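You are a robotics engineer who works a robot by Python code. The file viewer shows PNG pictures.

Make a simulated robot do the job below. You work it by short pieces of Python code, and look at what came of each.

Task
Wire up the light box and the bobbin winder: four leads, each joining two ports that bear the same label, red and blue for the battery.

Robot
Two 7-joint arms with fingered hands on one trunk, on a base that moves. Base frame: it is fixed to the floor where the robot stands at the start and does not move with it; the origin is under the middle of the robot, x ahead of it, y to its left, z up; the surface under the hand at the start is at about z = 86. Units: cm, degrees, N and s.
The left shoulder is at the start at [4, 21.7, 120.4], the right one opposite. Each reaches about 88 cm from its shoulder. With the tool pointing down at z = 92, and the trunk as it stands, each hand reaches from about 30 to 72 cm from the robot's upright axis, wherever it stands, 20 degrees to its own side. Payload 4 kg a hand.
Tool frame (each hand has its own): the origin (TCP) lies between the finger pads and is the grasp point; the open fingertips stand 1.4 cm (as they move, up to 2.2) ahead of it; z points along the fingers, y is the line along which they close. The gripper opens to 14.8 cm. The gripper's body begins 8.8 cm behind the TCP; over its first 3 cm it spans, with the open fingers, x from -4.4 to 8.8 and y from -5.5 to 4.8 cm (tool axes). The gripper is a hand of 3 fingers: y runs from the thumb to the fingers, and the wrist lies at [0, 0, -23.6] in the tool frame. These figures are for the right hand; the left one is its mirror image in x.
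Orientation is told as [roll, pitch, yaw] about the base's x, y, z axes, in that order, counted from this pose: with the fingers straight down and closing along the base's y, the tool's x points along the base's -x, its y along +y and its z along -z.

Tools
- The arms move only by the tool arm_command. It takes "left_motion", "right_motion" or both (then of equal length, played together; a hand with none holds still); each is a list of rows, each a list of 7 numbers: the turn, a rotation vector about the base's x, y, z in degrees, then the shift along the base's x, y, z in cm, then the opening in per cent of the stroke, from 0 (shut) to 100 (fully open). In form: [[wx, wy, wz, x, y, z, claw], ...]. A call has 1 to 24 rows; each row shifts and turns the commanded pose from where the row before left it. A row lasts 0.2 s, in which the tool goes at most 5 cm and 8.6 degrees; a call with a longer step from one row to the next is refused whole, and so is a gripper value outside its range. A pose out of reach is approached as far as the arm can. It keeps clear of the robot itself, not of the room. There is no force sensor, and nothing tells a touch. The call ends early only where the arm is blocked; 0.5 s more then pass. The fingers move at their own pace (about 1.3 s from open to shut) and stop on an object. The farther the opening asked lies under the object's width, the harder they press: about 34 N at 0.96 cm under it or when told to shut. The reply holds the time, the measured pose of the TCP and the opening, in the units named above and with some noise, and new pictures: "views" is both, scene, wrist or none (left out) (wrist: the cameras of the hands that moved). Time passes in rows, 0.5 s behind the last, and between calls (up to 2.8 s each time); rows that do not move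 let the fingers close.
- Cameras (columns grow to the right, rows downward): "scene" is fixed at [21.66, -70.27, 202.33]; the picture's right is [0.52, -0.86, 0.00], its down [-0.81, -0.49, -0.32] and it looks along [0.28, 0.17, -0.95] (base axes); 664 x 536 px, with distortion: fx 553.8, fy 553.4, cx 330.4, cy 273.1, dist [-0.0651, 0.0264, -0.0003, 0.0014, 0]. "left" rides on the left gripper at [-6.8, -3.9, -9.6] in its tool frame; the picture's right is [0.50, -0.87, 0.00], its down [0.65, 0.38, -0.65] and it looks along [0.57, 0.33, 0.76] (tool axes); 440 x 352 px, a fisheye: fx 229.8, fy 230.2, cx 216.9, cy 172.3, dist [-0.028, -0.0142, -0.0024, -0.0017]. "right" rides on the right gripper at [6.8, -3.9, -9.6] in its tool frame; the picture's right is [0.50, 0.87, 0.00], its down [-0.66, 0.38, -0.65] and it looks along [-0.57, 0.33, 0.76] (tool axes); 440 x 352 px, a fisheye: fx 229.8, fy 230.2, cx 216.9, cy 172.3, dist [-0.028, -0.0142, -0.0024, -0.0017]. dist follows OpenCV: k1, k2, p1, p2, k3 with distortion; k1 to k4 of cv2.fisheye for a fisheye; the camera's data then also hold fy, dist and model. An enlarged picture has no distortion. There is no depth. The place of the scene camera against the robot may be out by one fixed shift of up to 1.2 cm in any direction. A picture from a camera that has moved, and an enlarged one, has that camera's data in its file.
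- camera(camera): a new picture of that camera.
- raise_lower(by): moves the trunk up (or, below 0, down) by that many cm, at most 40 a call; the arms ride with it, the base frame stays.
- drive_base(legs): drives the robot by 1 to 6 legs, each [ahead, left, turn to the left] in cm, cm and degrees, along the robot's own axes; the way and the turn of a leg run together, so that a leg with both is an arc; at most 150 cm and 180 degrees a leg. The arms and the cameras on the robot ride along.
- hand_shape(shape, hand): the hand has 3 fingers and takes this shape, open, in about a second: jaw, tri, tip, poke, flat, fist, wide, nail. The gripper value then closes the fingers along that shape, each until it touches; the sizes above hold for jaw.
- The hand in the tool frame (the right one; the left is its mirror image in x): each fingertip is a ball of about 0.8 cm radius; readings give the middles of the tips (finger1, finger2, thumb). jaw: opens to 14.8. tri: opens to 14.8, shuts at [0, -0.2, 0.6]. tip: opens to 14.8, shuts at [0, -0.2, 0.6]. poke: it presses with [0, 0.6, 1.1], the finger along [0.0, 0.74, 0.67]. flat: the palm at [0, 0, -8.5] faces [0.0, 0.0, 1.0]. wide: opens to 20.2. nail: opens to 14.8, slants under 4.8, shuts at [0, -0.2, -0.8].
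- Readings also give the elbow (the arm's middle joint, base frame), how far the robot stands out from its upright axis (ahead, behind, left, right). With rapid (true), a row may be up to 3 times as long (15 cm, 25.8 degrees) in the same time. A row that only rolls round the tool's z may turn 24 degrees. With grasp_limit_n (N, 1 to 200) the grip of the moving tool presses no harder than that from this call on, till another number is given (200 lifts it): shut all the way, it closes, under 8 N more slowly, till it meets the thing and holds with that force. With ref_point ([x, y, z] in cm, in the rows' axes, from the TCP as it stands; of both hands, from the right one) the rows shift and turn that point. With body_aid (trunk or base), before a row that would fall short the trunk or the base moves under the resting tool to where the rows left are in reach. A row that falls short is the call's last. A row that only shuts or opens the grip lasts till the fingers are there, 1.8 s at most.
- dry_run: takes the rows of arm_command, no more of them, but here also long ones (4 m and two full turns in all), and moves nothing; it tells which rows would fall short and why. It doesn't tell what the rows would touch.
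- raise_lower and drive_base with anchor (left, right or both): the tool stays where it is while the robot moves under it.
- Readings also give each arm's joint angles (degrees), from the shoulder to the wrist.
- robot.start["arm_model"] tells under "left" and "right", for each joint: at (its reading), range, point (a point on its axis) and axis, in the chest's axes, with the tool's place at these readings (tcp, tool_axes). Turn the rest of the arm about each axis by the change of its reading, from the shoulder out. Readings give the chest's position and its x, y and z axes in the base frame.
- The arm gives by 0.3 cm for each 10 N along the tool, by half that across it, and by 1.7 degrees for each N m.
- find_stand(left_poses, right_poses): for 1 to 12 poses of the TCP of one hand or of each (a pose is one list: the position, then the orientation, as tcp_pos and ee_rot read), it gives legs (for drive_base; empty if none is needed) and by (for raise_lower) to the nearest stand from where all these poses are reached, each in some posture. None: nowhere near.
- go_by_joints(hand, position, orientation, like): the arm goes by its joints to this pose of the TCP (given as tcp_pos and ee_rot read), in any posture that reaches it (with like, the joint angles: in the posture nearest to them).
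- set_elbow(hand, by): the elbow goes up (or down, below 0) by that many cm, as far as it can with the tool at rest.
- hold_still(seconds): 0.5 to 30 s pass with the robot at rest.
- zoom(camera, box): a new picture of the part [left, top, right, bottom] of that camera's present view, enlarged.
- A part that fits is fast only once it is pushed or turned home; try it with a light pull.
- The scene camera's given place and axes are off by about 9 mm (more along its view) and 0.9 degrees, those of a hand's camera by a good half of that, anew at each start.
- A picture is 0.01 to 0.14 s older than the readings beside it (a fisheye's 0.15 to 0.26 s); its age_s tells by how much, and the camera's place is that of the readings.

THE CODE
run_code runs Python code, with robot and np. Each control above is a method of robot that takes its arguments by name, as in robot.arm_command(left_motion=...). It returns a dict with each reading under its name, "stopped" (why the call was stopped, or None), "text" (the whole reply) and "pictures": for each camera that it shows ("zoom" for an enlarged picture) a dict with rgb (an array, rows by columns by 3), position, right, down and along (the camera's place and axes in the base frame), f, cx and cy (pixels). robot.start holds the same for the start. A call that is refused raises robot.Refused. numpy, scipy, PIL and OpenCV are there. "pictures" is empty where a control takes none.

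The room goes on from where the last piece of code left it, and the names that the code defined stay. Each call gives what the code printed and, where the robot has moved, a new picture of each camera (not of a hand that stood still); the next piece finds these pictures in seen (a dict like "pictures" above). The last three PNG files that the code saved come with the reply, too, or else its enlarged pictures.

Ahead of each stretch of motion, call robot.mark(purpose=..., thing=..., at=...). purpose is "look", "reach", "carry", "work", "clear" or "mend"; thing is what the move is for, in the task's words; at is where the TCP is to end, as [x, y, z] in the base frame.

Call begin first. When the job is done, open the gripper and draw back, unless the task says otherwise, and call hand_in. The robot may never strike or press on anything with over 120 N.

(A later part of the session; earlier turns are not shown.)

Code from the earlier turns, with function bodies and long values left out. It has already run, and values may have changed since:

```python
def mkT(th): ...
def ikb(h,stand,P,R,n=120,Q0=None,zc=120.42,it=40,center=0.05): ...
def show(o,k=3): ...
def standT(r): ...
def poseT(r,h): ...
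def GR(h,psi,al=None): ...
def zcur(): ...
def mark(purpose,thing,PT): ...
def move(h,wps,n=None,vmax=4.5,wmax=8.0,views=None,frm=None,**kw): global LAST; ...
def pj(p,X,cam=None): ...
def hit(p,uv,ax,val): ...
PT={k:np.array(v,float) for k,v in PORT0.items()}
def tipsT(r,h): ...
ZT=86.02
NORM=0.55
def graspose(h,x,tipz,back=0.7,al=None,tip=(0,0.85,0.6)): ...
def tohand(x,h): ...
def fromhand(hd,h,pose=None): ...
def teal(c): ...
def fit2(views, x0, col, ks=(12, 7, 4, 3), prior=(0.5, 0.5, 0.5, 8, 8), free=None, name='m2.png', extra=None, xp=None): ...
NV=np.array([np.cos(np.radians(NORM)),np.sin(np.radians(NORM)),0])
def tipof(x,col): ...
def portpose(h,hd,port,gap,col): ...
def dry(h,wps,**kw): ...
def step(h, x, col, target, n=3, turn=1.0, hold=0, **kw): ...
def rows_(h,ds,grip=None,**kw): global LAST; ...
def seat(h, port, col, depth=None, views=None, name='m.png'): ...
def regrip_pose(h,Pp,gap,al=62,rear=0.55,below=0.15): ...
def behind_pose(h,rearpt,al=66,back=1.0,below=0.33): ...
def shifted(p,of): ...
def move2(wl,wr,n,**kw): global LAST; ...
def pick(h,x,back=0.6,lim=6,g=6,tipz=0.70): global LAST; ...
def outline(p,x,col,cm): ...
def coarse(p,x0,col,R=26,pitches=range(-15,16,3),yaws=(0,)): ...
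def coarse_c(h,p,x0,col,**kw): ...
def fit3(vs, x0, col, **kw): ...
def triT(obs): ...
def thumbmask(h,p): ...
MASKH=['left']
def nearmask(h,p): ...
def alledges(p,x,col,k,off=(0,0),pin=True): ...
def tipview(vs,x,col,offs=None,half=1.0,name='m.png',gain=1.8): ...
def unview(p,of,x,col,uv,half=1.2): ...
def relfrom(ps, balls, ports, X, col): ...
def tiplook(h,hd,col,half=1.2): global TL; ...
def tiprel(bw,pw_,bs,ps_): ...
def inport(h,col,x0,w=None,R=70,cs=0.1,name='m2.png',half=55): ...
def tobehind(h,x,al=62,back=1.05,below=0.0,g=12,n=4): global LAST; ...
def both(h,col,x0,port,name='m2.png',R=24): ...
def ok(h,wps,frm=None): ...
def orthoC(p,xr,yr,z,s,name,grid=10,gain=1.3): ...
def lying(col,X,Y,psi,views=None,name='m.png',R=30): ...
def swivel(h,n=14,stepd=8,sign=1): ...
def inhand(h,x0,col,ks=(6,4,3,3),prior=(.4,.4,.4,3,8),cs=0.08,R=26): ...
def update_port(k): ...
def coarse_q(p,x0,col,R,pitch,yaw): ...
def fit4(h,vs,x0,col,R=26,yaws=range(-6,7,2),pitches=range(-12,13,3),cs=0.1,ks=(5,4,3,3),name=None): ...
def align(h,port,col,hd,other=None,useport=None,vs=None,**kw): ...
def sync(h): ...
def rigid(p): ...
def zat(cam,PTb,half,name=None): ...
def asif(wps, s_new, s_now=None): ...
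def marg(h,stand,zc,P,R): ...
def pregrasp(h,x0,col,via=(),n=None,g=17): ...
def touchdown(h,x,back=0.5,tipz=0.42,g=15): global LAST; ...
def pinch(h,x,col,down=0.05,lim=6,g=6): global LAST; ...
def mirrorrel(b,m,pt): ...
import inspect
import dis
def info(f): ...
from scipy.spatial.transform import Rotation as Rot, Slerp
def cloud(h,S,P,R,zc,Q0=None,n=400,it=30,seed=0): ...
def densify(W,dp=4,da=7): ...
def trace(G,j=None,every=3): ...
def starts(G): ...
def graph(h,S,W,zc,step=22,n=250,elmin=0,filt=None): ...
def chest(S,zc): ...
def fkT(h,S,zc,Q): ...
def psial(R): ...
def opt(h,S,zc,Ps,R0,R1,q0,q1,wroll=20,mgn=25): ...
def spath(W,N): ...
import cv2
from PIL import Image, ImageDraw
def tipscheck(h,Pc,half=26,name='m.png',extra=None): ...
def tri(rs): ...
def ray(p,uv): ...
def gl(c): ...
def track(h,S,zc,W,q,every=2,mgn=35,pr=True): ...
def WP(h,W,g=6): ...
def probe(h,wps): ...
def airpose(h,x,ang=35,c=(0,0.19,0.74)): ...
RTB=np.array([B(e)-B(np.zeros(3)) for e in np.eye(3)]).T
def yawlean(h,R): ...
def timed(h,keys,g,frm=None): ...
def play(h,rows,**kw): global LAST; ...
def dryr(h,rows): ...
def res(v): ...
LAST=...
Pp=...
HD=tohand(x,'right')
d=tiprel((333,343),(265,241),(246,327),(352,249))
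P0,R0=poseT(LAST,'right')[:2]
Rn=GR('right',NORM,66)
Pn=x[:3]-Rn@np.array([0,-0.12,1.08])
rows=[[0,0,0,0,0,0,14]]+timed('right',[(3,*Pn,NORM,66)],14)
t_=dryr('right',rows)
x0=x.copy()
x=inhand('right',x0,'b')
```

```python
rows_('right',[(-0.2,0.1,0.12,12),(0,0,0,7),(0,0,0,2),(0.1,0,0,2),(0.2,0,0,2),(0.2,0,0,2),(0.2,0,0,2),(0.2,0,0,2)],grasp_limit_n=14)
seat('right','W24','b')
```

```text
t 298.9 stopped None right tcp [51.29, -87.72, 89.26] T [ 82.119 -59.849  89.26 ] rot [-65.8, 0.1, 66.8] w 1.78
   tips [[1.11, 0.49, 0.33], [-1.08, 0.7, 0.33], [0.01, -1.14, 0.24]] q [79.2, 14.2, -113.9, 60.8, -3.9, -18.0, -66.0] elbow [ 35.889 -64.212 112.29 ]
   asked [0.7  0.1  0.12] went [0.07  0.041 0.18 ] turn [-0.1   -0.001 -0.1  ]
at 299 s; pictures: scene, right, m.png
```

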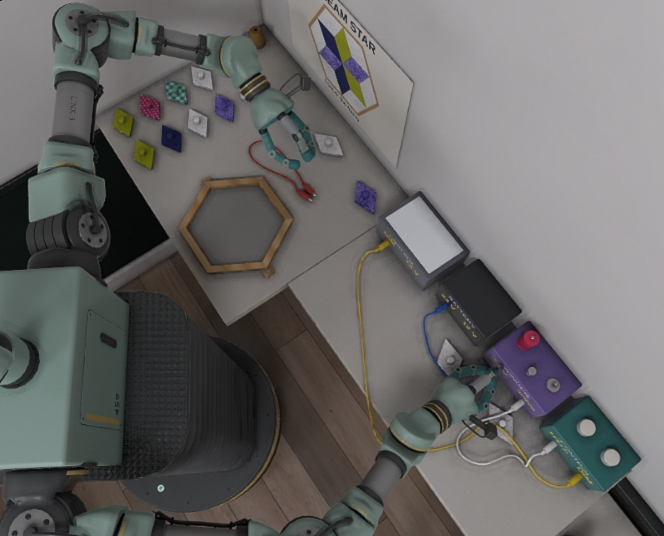

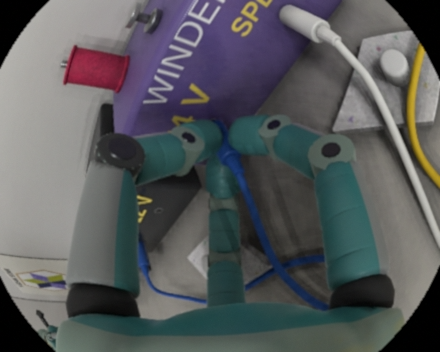

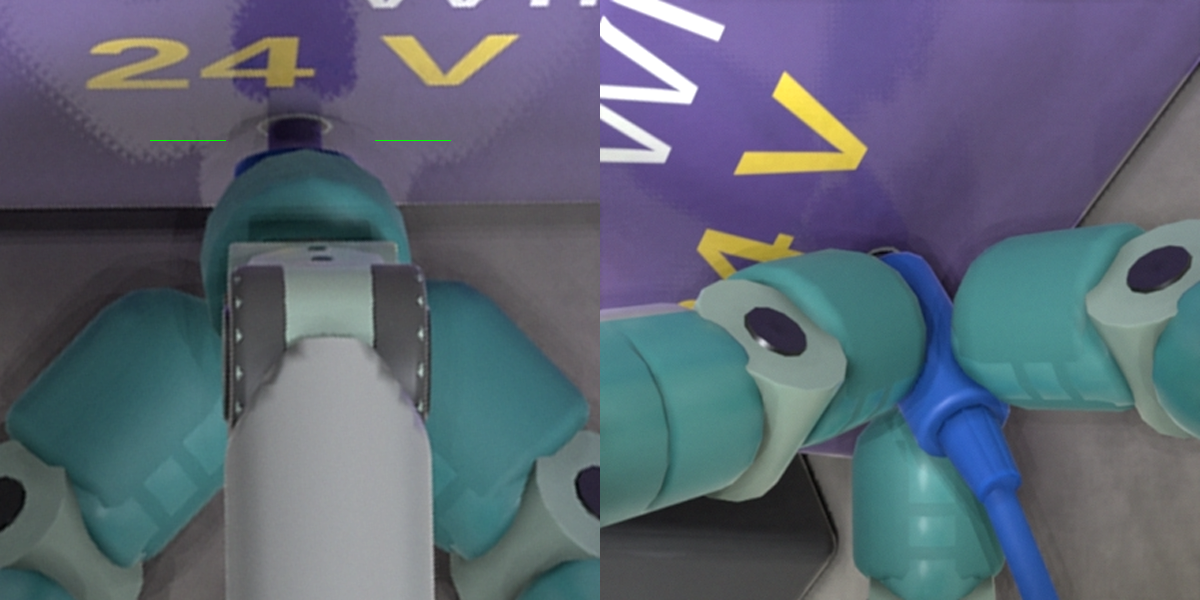

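```python
x0=x.copy(); x0[0]+=0.2
x=inhand('right',x0,'b')
print('tip',tipof(x,'b'),'port',Pp)
```

```text
coarse 86 [ 83.083 -59.823  89.011   1.623  -1.466] -10 -4
plug [ 83.1   -59.82   88.986   1.056  -1.355] sd [0.067 0.056 0.077 1.261 1.899] offs [ 0. -0.] [[28, 3, 12]]
tips-plug (fwd,left,up) [[-0.89, -1.12, -0.31], [-0.96, 1.07, -0.5], [-0.3, -0.03, 1.22]]
inhand (array([-0.023, -0.153,  1.007]), array([-0.011, -0.388,  0.921]))
tip [ 85.346 -59.779  88.933] port [ 84.613 -59.948  88.884]
at 299 s; pictures: m.png
```

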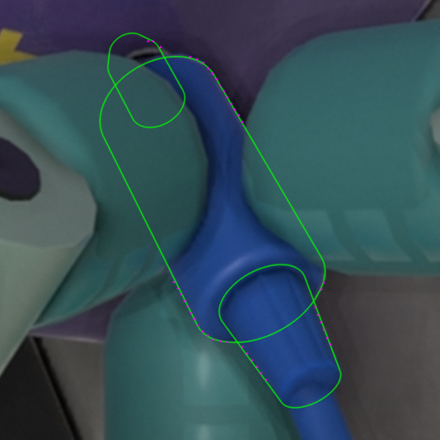

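```python
rows_('right',[(0.05,0,-0.1,2),(0.1,0,-0.08,2),(0.1,0,0,2)])
seat('right','W24','b')
```

```text
t 299.8 stopped None right tcp [51.75, -87.81, 89.24] T [ 82.576 -59.748  89.24 ] rot [-65.9, -0.1, 66.8] w 1.81
   tips [[1.11, 0.49, 0.33], [-1.08, 0.7, 0.33], [0.01, -1.14, 0.24]] q [78.8, 13.6, -113.6, 59.3, -4.4, -17.1, -66.0] elbow [ 36.495 -63.751 111.83 ]
   asked [ 0.25  0.   -0.18] went [ 0.459  0.097 -0.02 ] turn [ 0.201 -0.099  0.   ]
at 300 s; pictures: scene, right, m.png
```

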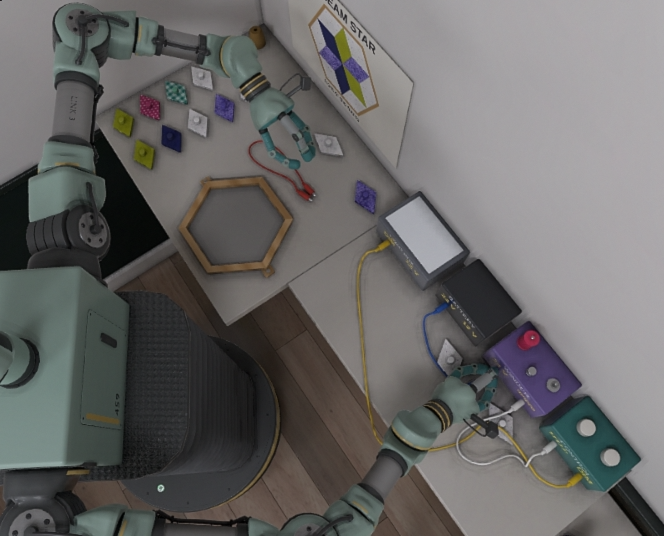

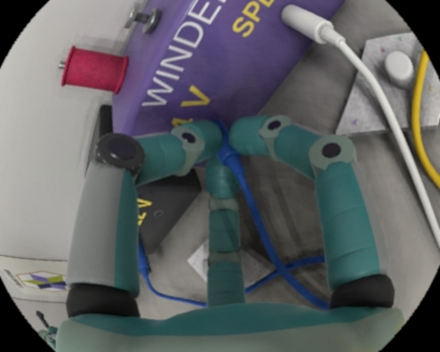

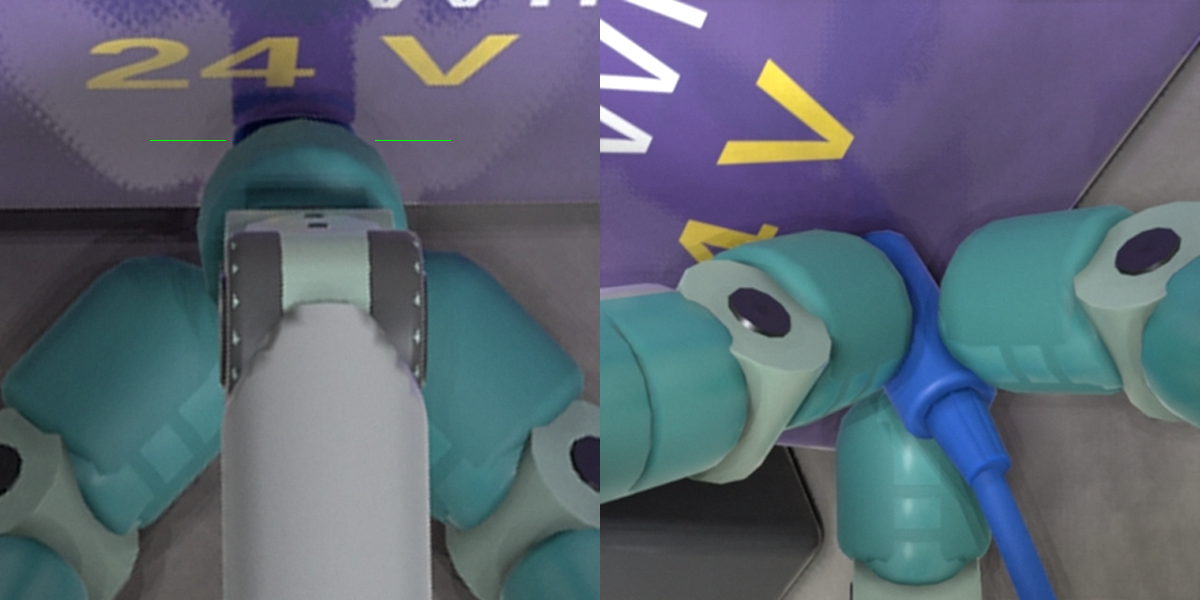

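```python
rows_('right',[(0.15,0,-0.03,2),(0.15,0,0,2),(0.15,0,0,2)])
seat('right','W24','b')
```

```text
t 300.8 stopped None right tcp [51.85, -88.06, 89.29] T [ 82.768 -59.937  89.29 ] rot [-65.9, -0.1, 66.8] w 1.89
   tips [[1.02, 0.63, 0.36], [-1.08, 0.7, 0.33], [-0.04, -1.08, 0.11]] q [78.7, 12.9, -113.7, 57.8, -4.6, -16.1, -66.1] elbow [ 36.218 -63.567 111.79 ]
   asked [ 0.45  0.   -0.03] went [ 0.19  -0.191  0.05 ] turn [0. 0. 0.]
at 301 s; pictures: scene, m.png
```

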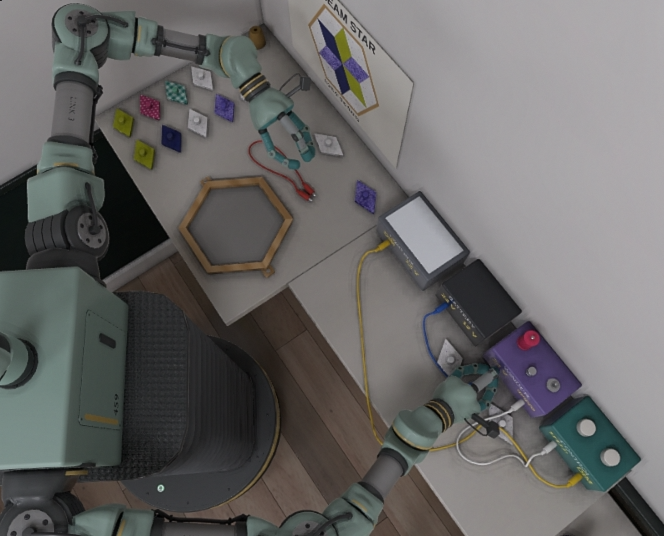

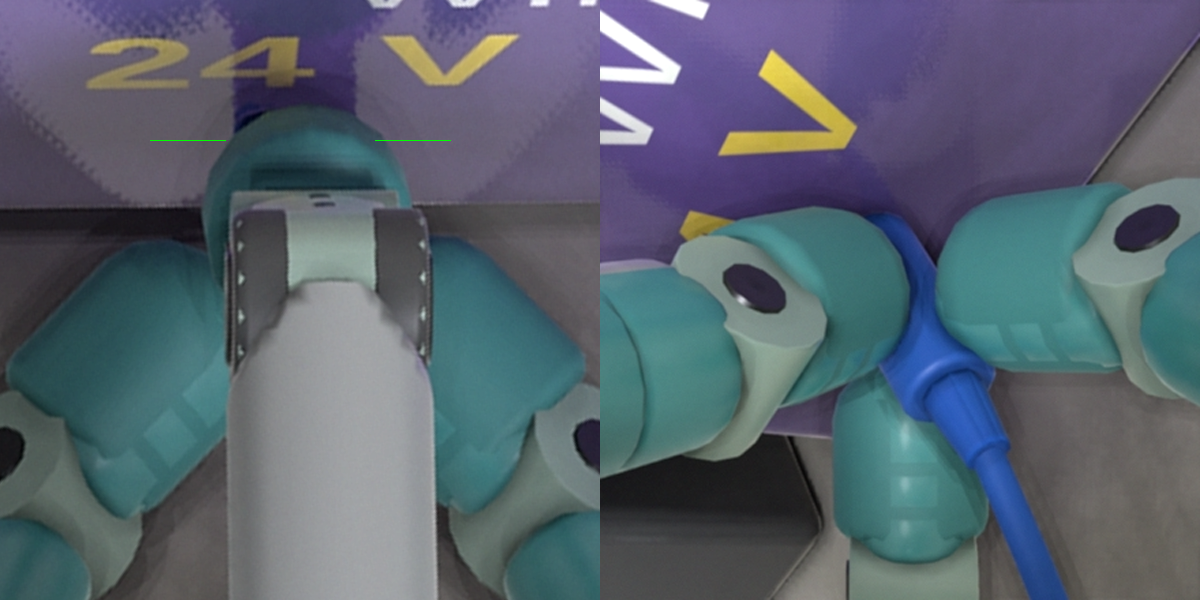

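```python
mark('work','blue lead: light pull at the winder 24 V port',poseT(LAST,'right')[0]-NV*0.5)
rows_('right',[(-0.45,0,0,6),(-0.4,0,0,6),(-0.25,0,0,6),(-0.2,0,0,6),(0,0,0,17)],grasp_limit_n=4)
seat('right','W24','b')
```

```text
t 302.5 stopped None right tcp [51.09, -87.64, 88.89] T [ 81.904 -59.856  88.89 ] rot [-65.9, 0.0, 66.8] w 2.36
   tips [[1.35, 0.83, 0.44], [-1.36, 0.78, 0.42], [0.1, -1.74, 0.35]] q [78.6, 14.7, -113.4, 61.6, -4.5, -18.7, -65.9] elbow [ 35.664 -64.747 111.81 ]
   asked [-1.3  0.   0. ] went [-0.864  0.089 -0.4  ] turn [-0.1   -0.001  0.   ]
at 303 s; pictures: scene, right, m.png
```

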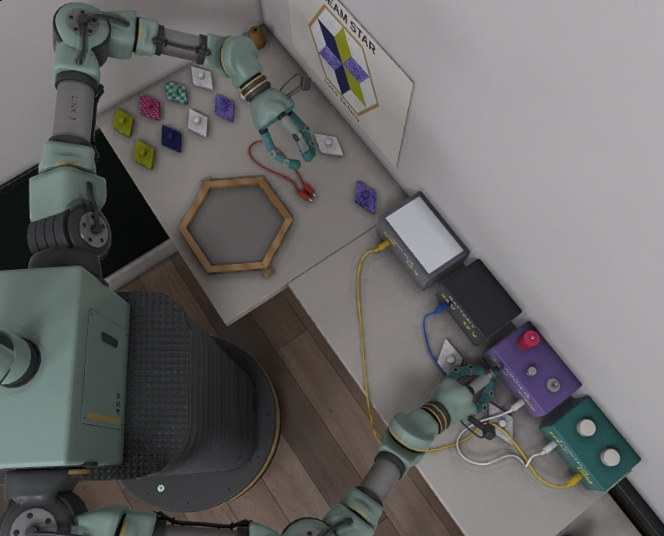

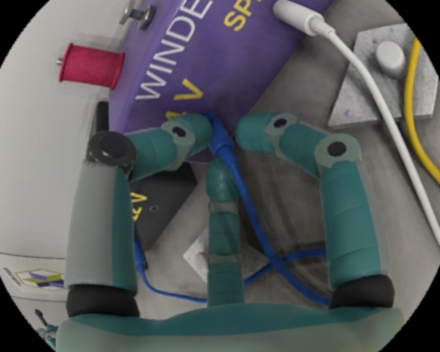

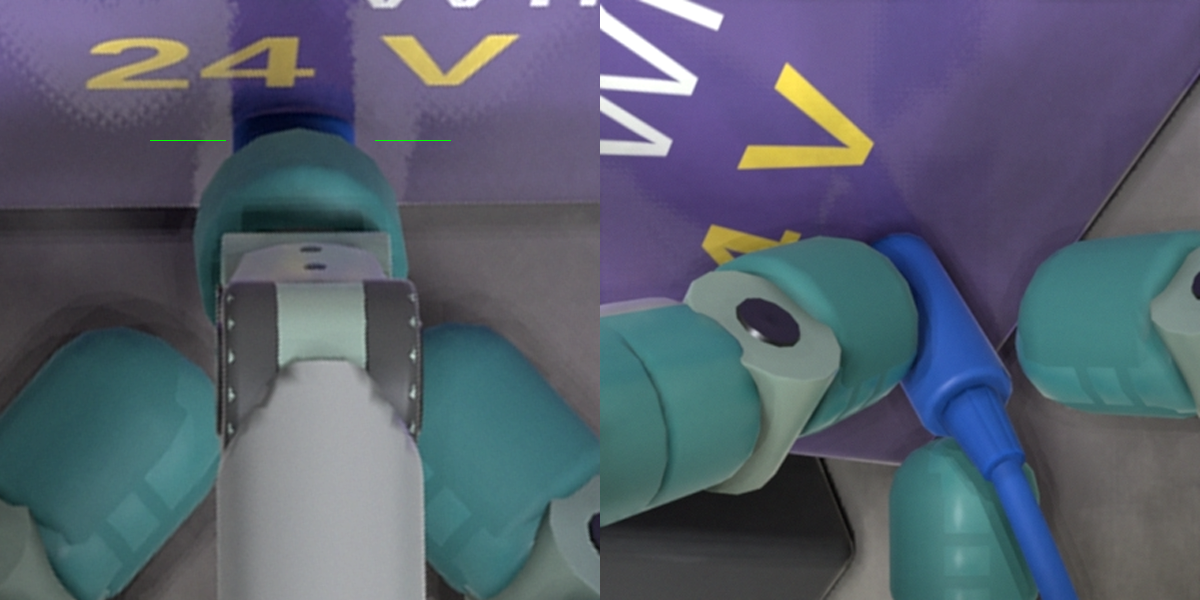

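```python
def facelook(keys,name='m.png',half=12,s=200):
    ims=[]
    for k in keys:
        Pk=PT[k]; z=zat('scene',Pk-NV*0.5,half); e1=np.array([-NV[1],NV[0],0])
        U,V_=np.meshgrid((np.arange(400)-200)/s,(np.arange(420)-220)/s)
        pts=Pk[None]-U.reshape(-1,1)*e1-V_.reshape(-1,1)*NV
        uv=pj(z,pts).reshape(420,400,2).astype(np.float32)
        im=cv2.remap(z['rgb'],uv[...,0],uv[...,1],cv2.INTER_CUBIC).astype(float)
        im=(255*(np.clip(im/ max(60,np.percentile(im,97)),0,1))**0.7).astype(np.uint8); im=np.ascontiguousarray(im)
        cv2.line(im,(0,220),(50,220),(0,255,0),1); cv2.line(im,(350,220),(399,220),(0,255,0),1); cv2.putText(im,k,(5,410),0,0.7,(0,255,0),1)
        ims.append(im)
    rows=[np.hstack(ims[i:i+4]+[np.zeros_like(ims[0])]*(0 if len(ims)<=4 else 4-len(ims[i:i+4]))) for i in range(0,len(ims),4)]
    Image.fromarray(np.vstack(rows)).save(name)
print({k:np.round(v,2).tolist() for k,v in PT.items()})
facelook(['W24','B24','LDIM',[k for k in PT if k.startswith('WS')][0]])
```

```text
{'LDIM': [82.66, -25.25, 89.04], 'L12': [82.73, -33.2, 89.08], 'B24': [84.5, -43.33, 89.1], 'B12': [84.39, -50.29, 89.07], 'W24': [84.56, -59.78, 89.1], 'WSP': [84.55, -67.71, 89.16], 'CSP': [84.86, -77.45, 89.13], 'CDIM': [84.73, -84.87, 89.15], 'yA': [70.9, -46.58, 86.39], 'yB': [67.06, -47.12, 86.42], 'w1': [69.61, -31.44, 86.43], 'w2': [66.23, -29.2, 86.4]}
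at 303 s; pictures: m.png
```

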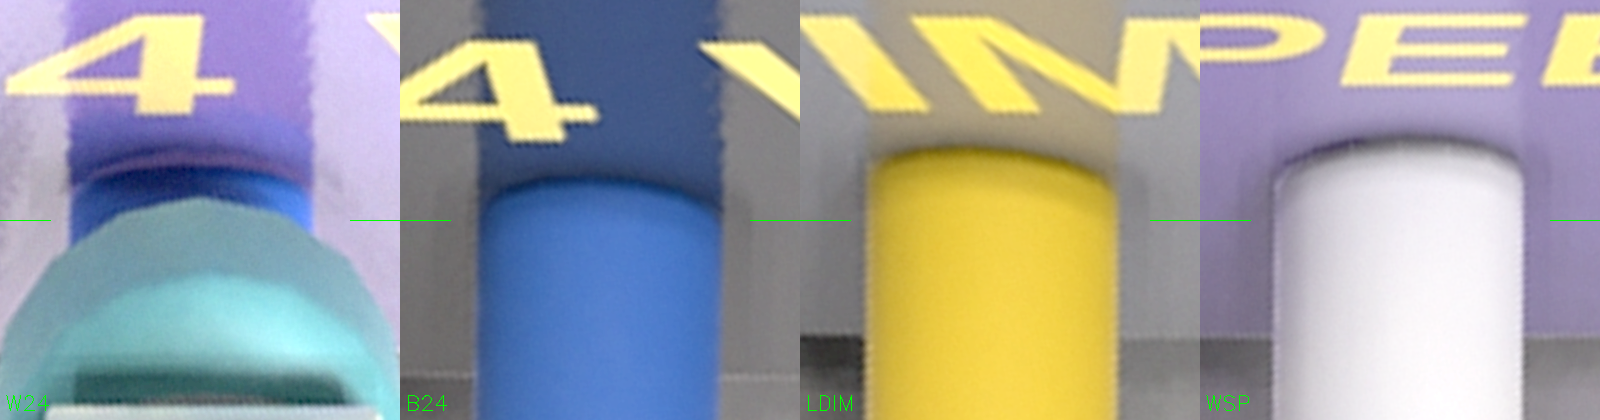

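```python
x0=x.copy(); x0[0]=PT['W24'][0]+0.13-1.3; x0[2]=88.9; x0[4]=0.5
x=inhand('right',x0,'b')
hd=tohand(x,'right'); P0,R0=poseT(LAST,'right')[:2]
print(R0@(hd[0]-np.array([0,-0.15,1.05])))
```

```text
coarse 130 [ 83.444 -59.849  88.934   1.056   0.5  ] -2 -4
plug [ 83.457 -59.848  88.91    1.047   1.347] sd [0.074 0.064 0.081 1.325 1.626] offs [ 0. -0.] [[50, 1, 10]]
tips-plug (fwd,left,up) [[-1.51, -1.33, -0.96], [-1.47, 1.38, -0.9], [-0.52, -0.09, 1.43]]
inhand (array([ 0.003, -0.652,  1.41 ]), array([-0.011, -0.43 ,  0.903]))
[0.533 0.001 0.311]
at 303 s; pictures: m.png
```

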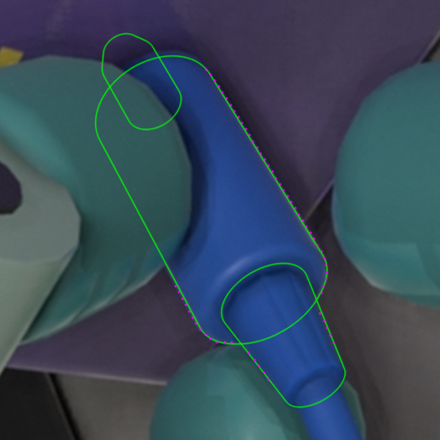

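```python
mark('mend','blue lead: press it flush again in the winder 24 V port',poseT(LAST,'right')[0]+np.array([0.6,0,0.3]))
rows_('right',[(0.25,0,0.2,14),(0.2,0,0.08,11),(0,0,0,6),(0,0,0,2),(0.2,0,-0.03,2),(0.25,0,-0.04,2),(0.25,0,-0.03,2),(0.15,0,0,2)],grasp_limit_n=14)
facelook(['W24'],name='m2.png')
rows_('right',[(-0.35,0,0.05,2),(-0.25,0,0.05,8),(0,0,0,17),(0,0,0,17)])
facelook(['W24','B24'])
```

```text
t 304.9 stopped None right tcp [51.91, -88.03, 89.18] T [ 82.811 -59.885  89.18 ] rot [-65.9, 0.0, 66.8] w 1.84
   tips [[0.92, 0.71, 0.32], [-1.0, 0.74, 0.23], [-0.06, -1.27, 0.36]] q [78.6, 12.9, -113.6, 57.7, -4.7, -16.0, -66.2] elbow [ 36.521 -63.511 111.97 ]
   asked [1.3  0.   0.18] went [ 0.907 -0.038  0.29 ] turn [0. 0. 0.]
t 306.4 stopped None right tcp [51.89, -87.97, 89.3] T [ 82.769 -59.838  89.3  ] rot [-65.9, 0.0, 66.8] w 2.37
   tips [[1.21, 0.8, 0.34], [-1.26, 0.9, 0.42], [-0.06, -1.44, 0.21]] q [79.2, 13.6, -113.9, 59.7, -4.0, -17.4, -66.0] elbow [ 36.431 -64.205 112.34 ]
   asked [-0.6  0.   0.1] went [-0.042  0.047  0.12 ] turn [0. 0. 0.]
at 306 s; pictures: scene, right, m2.png, m.png
```

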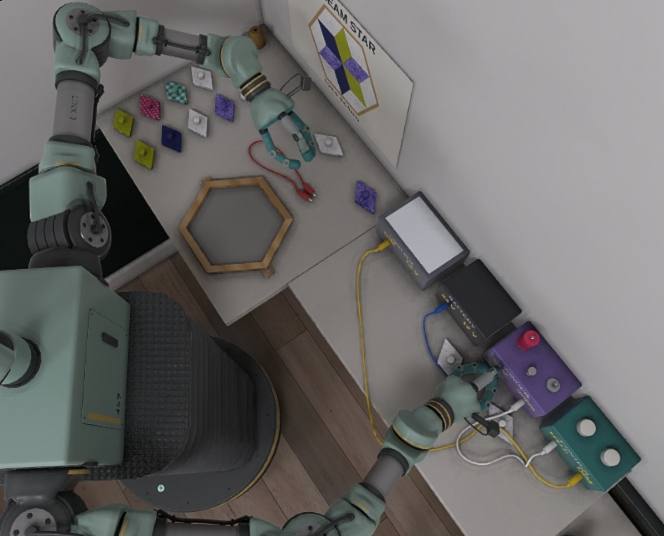

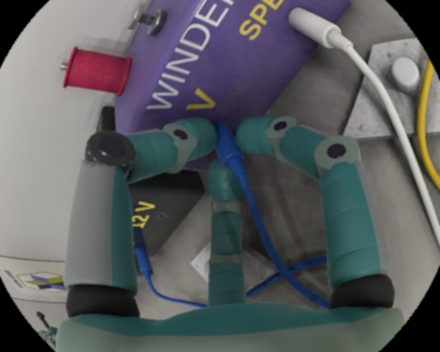

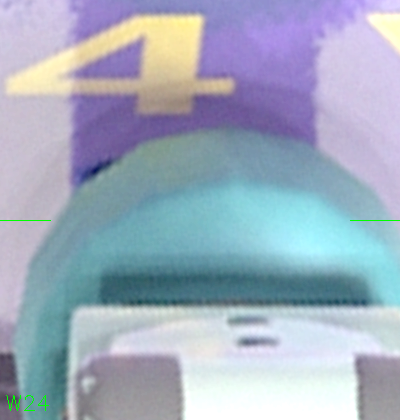

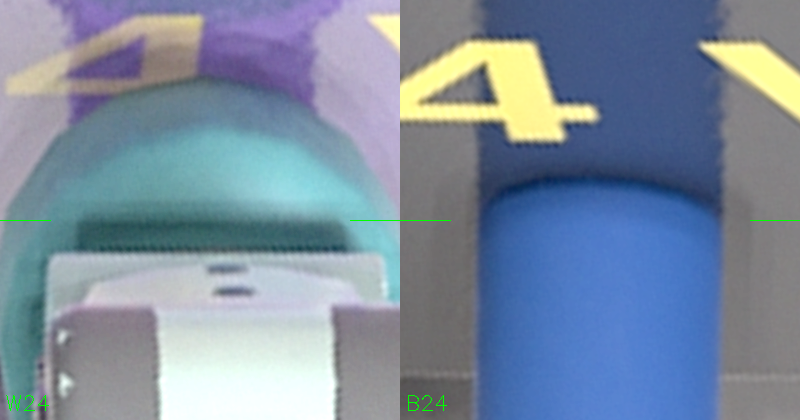

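```python
P0,R0=poseT(LAST,'right')[:2]
rr=timed('right',[(2,P0[0]-0.5,P0[1],P0[2]+0.3,NORM,66),(5,P0[0]-1.8,P0[1],P0[2]+3.5,NORM,65),(8,75,-62,98,2,60),(15,56,-72,103,5,52)],19); t_=dryr('right',rr); print(t_)
if t_.startswith('every'):
    mark('clear','blue lead, let go and draw back',np.array([56,-72,103.]))
    play('right',rr)
    facelook(['W24','B24','WSP','CSP'])
    z=zat('scene',np.array([74,-52,86.3]),95); orthoC(z,(56,90),(-78,-28),86.4,22,'o.png',grid=5)
```

```text
rows 15 max step 4.2 max turn 2.06
every row is in reach
t 310.2 stopped None right tcp [22.31, -88.22, 103.03] T [ 55.763 -71.91  103.03 ] rot [-52.3, -0.3, 71.2] w 2.82
   tips [[1.91, 1.12, 0.63], [-1.78, 1.07, 0.65], [-0.04, -2.13, 0.54]] q [125.7, 51.7, -147.6, 108.9, 62.3, -8.7, -130.3] elbow [ 12.873 -75.326 131.84 ]
at 310 s; pictures: scene, right, m.png, o.png
```

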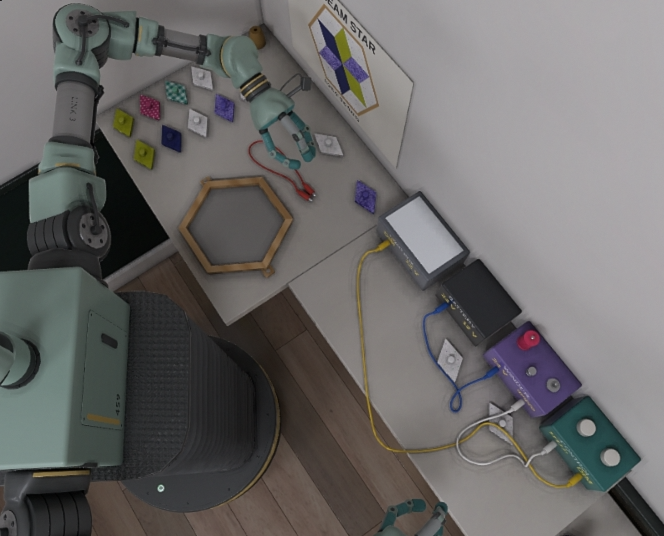

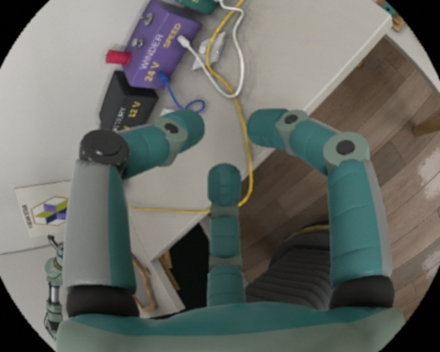

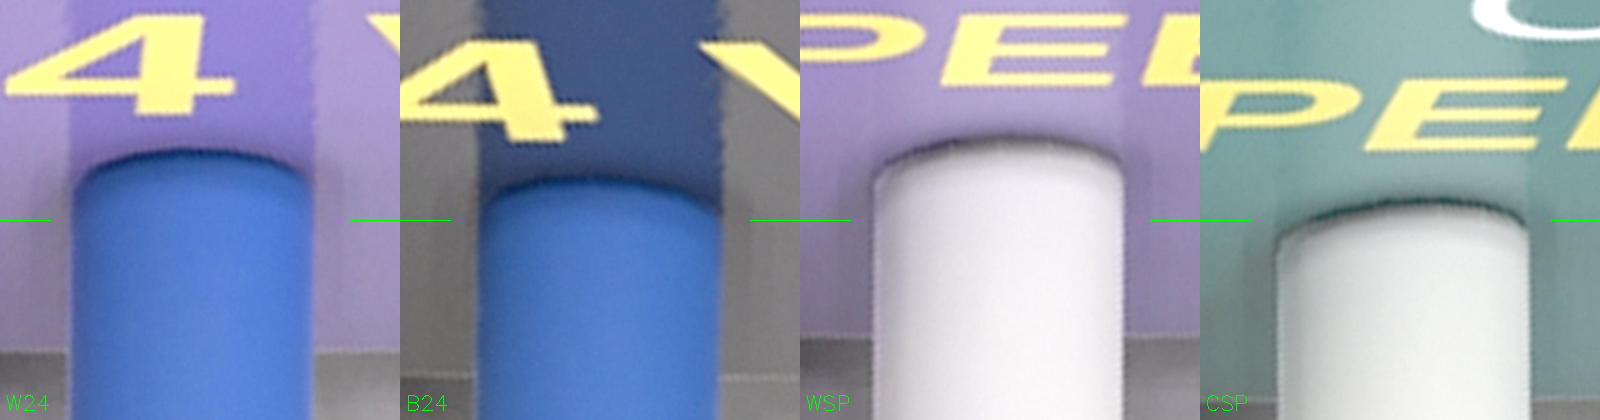

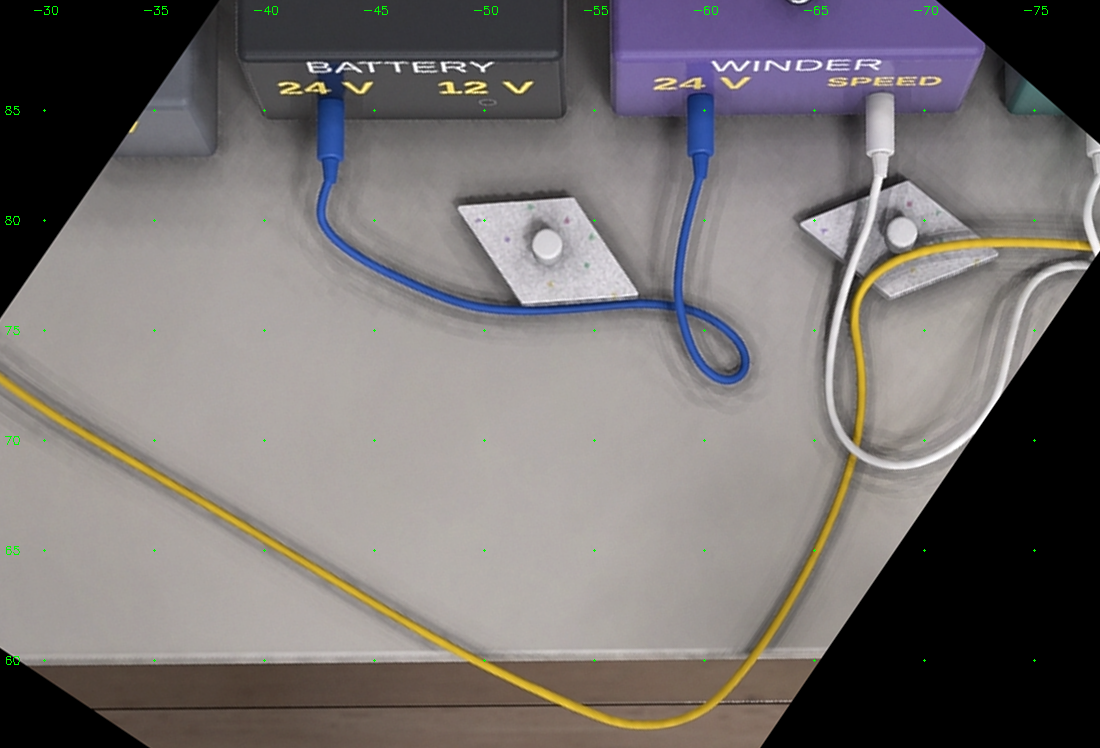

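```python
AL=55; MASKH[0]=None
xr2=lying('r',74.52,-4.52,-71,name='m2.png'); update_port('B12'); print(PT['B12'])
Pb,Rb_=graspose('left',xr2,ZT+2.3,back=3.2); Pg,Rg=graspose('left',xr2,ZT+0.42,back=0.55)
head=[(Pb,Rb_,16),(Pg,Rg,16),(Pg+[0,0,4],Rg,6)]
for a in (60,70,80):
  for z_ in (94,97):
    tail=[(72,-20,z_,-80,a),(70,-42,z_,-78,a),(70,-54,z_,-62,a),(73,-54,z_-1,-30,(a+58)/2),(77,-50.3,91.5,0,57),(82.5,-50.3,89.6,0.5,57),(82.8,-50.3,89.3,0.5,66)]
    print(a,z_,probe('left',head+WP('left',tail)))
print(show(ikb('left',standT(LAST),np.array([82.5,-50.3,89.5]),GR('left',0.5,58),zc=zcur()),4))
```

```text
coarse 253 [ 74.52  -4.52  86.62 -71.     0.  ] 0 0
plug [ 74.524  -4.515  86.62  -71.601   0.061] sd [0.011 0.02  0.03  0.317 0.49 ] offs [ 0. -0.] [[81, 36, 16]]
B12 moved [0.111 0.008 0.   ] 0.63
[ 84.504 -50.285  89.066]
60 94 ['every row is in reach', 'every row is in reach', 'every row is in reach']
60 97 ['every row is in reach', 'every row is in reach', 'every row is in reach']
70 94 ['every row is in reach', 'every row is in reach', 'every row is in reach']
70 97 ['every row is in reach', 'every row is in reach', 'every row is in reach']
80 94 ['every row is in reach', 'every row is in reach', 'every row is in reach']
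80 97 ['every row is in reach', 'every row is in reach', 'every row is in reach']
[(25, [70, 2, -90, 59, 46, -102, -49], [60, -23, 108]), (16, [50, -7, -43, 59, 124, 98, 40], [53, -25, 99]), (14, [49, -9, -38, 59, -1, -97, -83], [52, -25, 98]), (12, [89, -6, -135, 59, -152, 83, 98], [59, -28, 118])]
at 310 s; pictures: scene, m2.png
```

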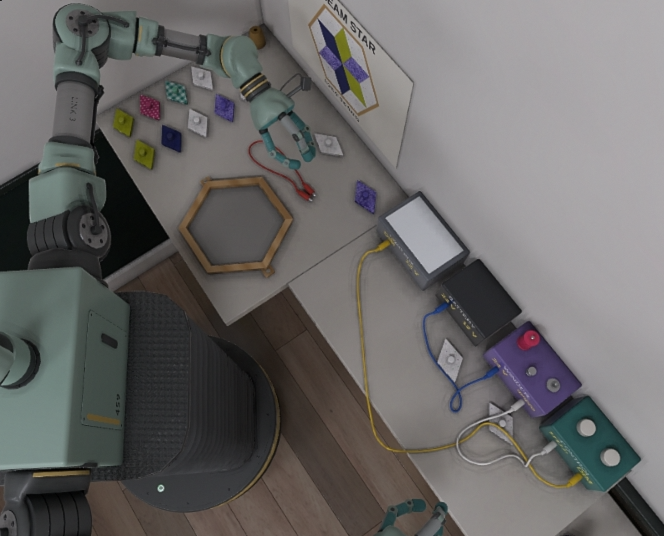

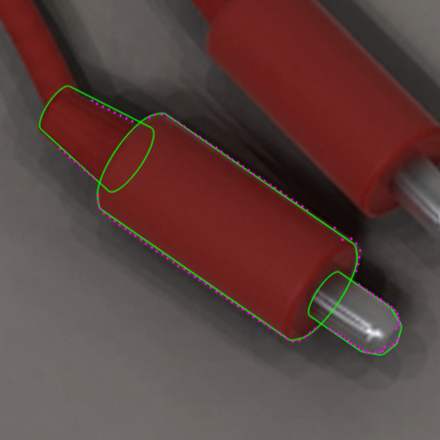

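```python
xr1=lying('r',76.24,-3.82,-82,name='m2.png')
def gp(x,tipz,back,lat):
    P,R=graspose('left',x,ZT+tipz,back=back); return P+mkT(x[3])@np.array([0,lat,0]),R
xo=xr1+np.array([0.1,0.3,0,0,0])
Pa,Ra=gp(xo,2.4,3.3,0.95)
mark('reach','red lead, first plug',gp(xo,0.5,0.55,0)[0])
wps=[(Pa+[0,0.5,3.5],Ra,16),(Pa,Ra,16)]
if dry('left',wps):
    move('left',wps,n=7)
    a=zat('left',xo[:3],62); MASKH[0]=None
    y,_=coarse(a,xo,'r',R=22,pitches=(0,),yaws=(-2,0,2))
    y[:3]=hit(a,pj(a,y[:3])[0],2,ZT+0.6)
    x=fit2([a],y,'r',ks=(6,4,3),prior=(0.5,0.5,0.12,3,0.5),name='m.png')
    print('tips-plug',((tipsT(LAST,'left')-x[:3])@mkT(x[3])).round(2).tolist())
    tipscheck('left',xo[:3]+[-0.5,1.5,0.5],half=30,name='m3.png')
```

```text
coarse 255 [ 76.24  -3.82  86.62 -82.     0.  ] 0 0
plug [ 76.248  -3.814  86.62  -82.58    0.085] sd [0.01  0.021 0.03  0.285 0.487] offs [0. 0.] [[87, 34, 14]]
4 every row is in reach
t 312.8 stopped None left tcp [70.3, -30.98, 89.54] T [76.823 -0.244 89.54 ] rot [-55.2, 0.2, -16.1] w 2.41
   tips [[-1.75, 0.96, 0.6], [1.68, 0.97, 0.56], [-0.01, -2.04, 0.67]] q [19.4, 90.4, -53.5, 86.4, -29.0, 53.7, -120.2] elbow [ 51.916  26.567 118.65 ]
   err [-0.04 -0.13  0.08] [-0.224  0.172  0.08 ]
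coarse 188 [ 76.401  -3.594  86.654 -82.58    0.085] 2 -4
plug [ 76.388  -3.629  86.655 -82.218   0.066] sd [0.046 0.073 0.085 0.472 0.47 ] offs [0. 0.] [[84, 28, 12]]
tips-plug [[-3.34, 2.64, 1.75], [-3.4, -0.79, 1.78], [-1.58, 0.9, 4.18]]
px per cm X [ 32.306 -19.842] Y [-21.35 -28.65] Z [ -2.259 -18.198]
at 313 s; pictures: scene, left, m2.png, m.png, m3.png
```

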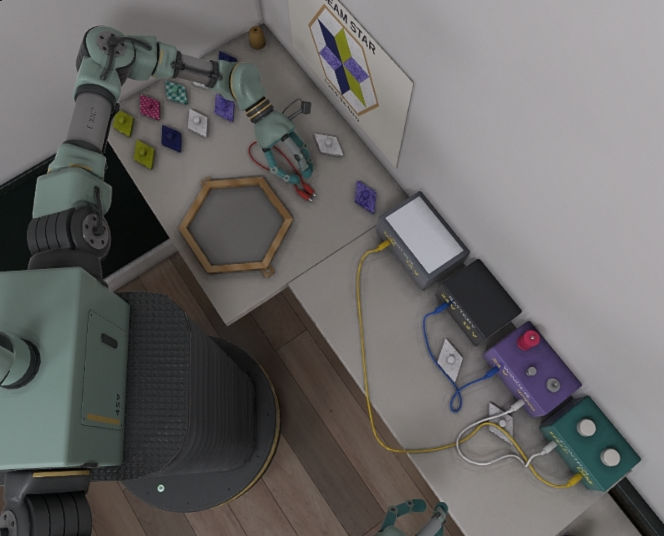

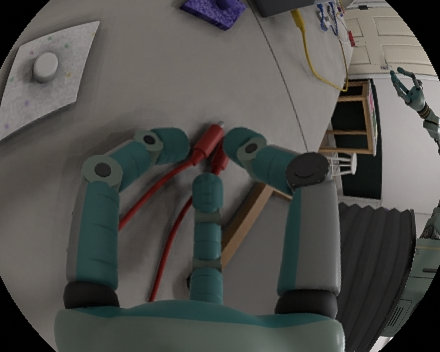

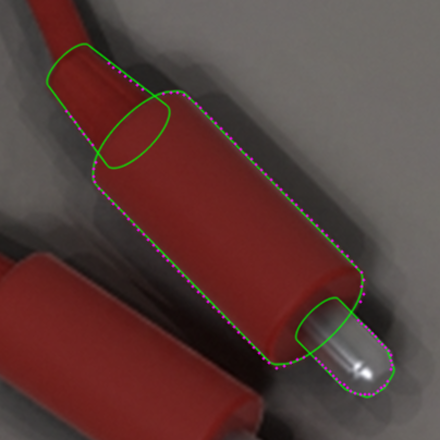

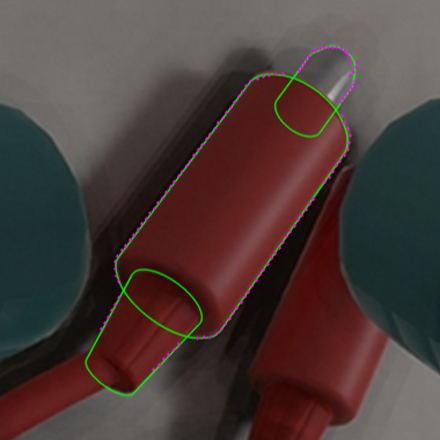

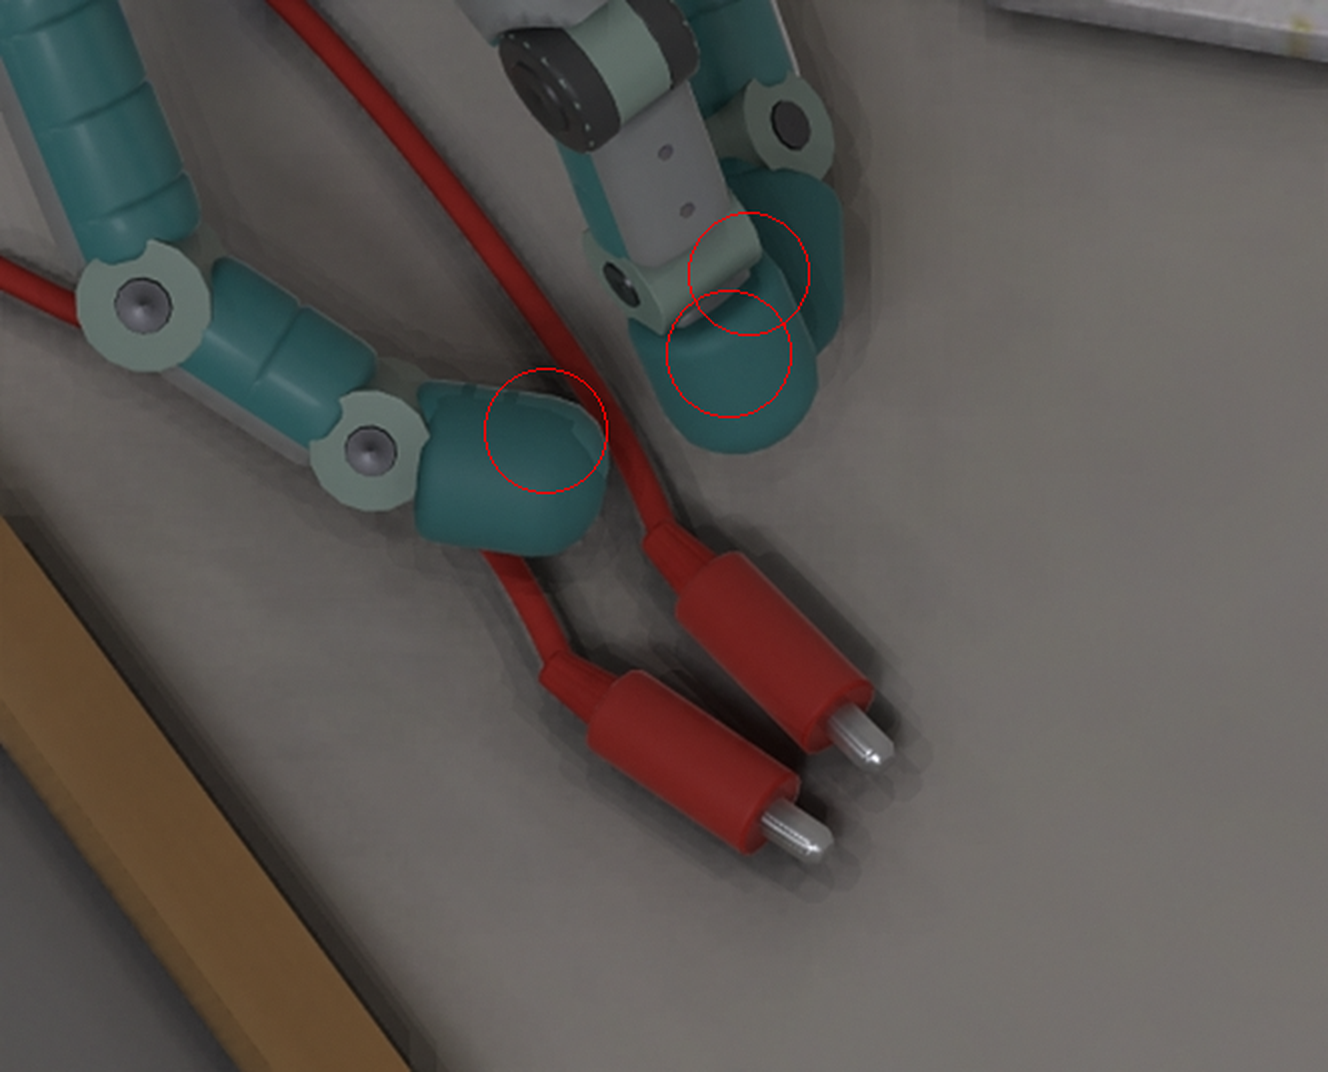

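```python
xg=x.copy()
wps=[(*gp(xg,1.2,3.3,1.0),16),(*gp(xg,1.17,2.1,0.35),16),(*gp(xg,1.5,1.0,0.0),28),(*gp(xg,1.5,0.5,0.0),28),(*gp(xg,1.3,0.55,0.0),17)]
P,R=poseT(LAST,'left')[:2]; rows=[]
for (P1,R1,g),n in zip(wps,(3,2,3,2,2)):
    w=Rot.from_matrix(R1@R.T).as_rotvec(degrees=True); g0=rows[-1][6] if rows else 16
    for i in range(n): rows.append([*map(float,RTB@w/n),*map(float,RTB@(P1-P)/n),float(g0+(g-g0)*(i+1)/n)])
    P,R=P1,R1
t_=dryr('left',rows); print(t_)
if t_.startswith('every'):
    play('left',rows)
    x=inhand('left',xg,'r',prior=(0.4,0.4,0.15,3,1))
    tipscheck('left',xo[:3]+[-0.8,0.5,0.5],half=30,name='m3.png')
```

```text
every row is in reach
t 315.8 stopped None left tcp [68.52, -33.3, 88.39] T [76.121 -3.083 88.39 ] rot [-54.9, 0.0, -15.8] w 2.61
   tips [[-1.45, 0.82, 0.37], [1.73, 0.96, 0.54], [0.04, -1.91, 0.51]] q [19.6, 88.7, -53.1, 90.9, -30.8, 46.8, -114.7] elbow [ 52.163  25.878 117.49 ]
coarse 159 [ 76.437  -3.566  86.592 -82.218   3.066] -6 0
plug [ 76.176  -3.902  86.139 -82.378   2.893] sd [0.044 0.065 0.079 0.721 0.923] offs [0. 0.] [[49, 28, 9]]
tips-plug (fwd,left,up) [[-0.99, 1.5, 1.37], [-0.92, -1.68, 1.15], [0.7, 0.02, 3.52]]
inhand (array([0.057, 1.371, 1.964]), array([ 0.003, -0.616,  0.788]))
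px per cm X [ 32.415 -19.964] Y [-21.457 -28.833] Z [ -2.179 -18.004]
at 316 s; pictures: scene, left, m.png, m3.png
```

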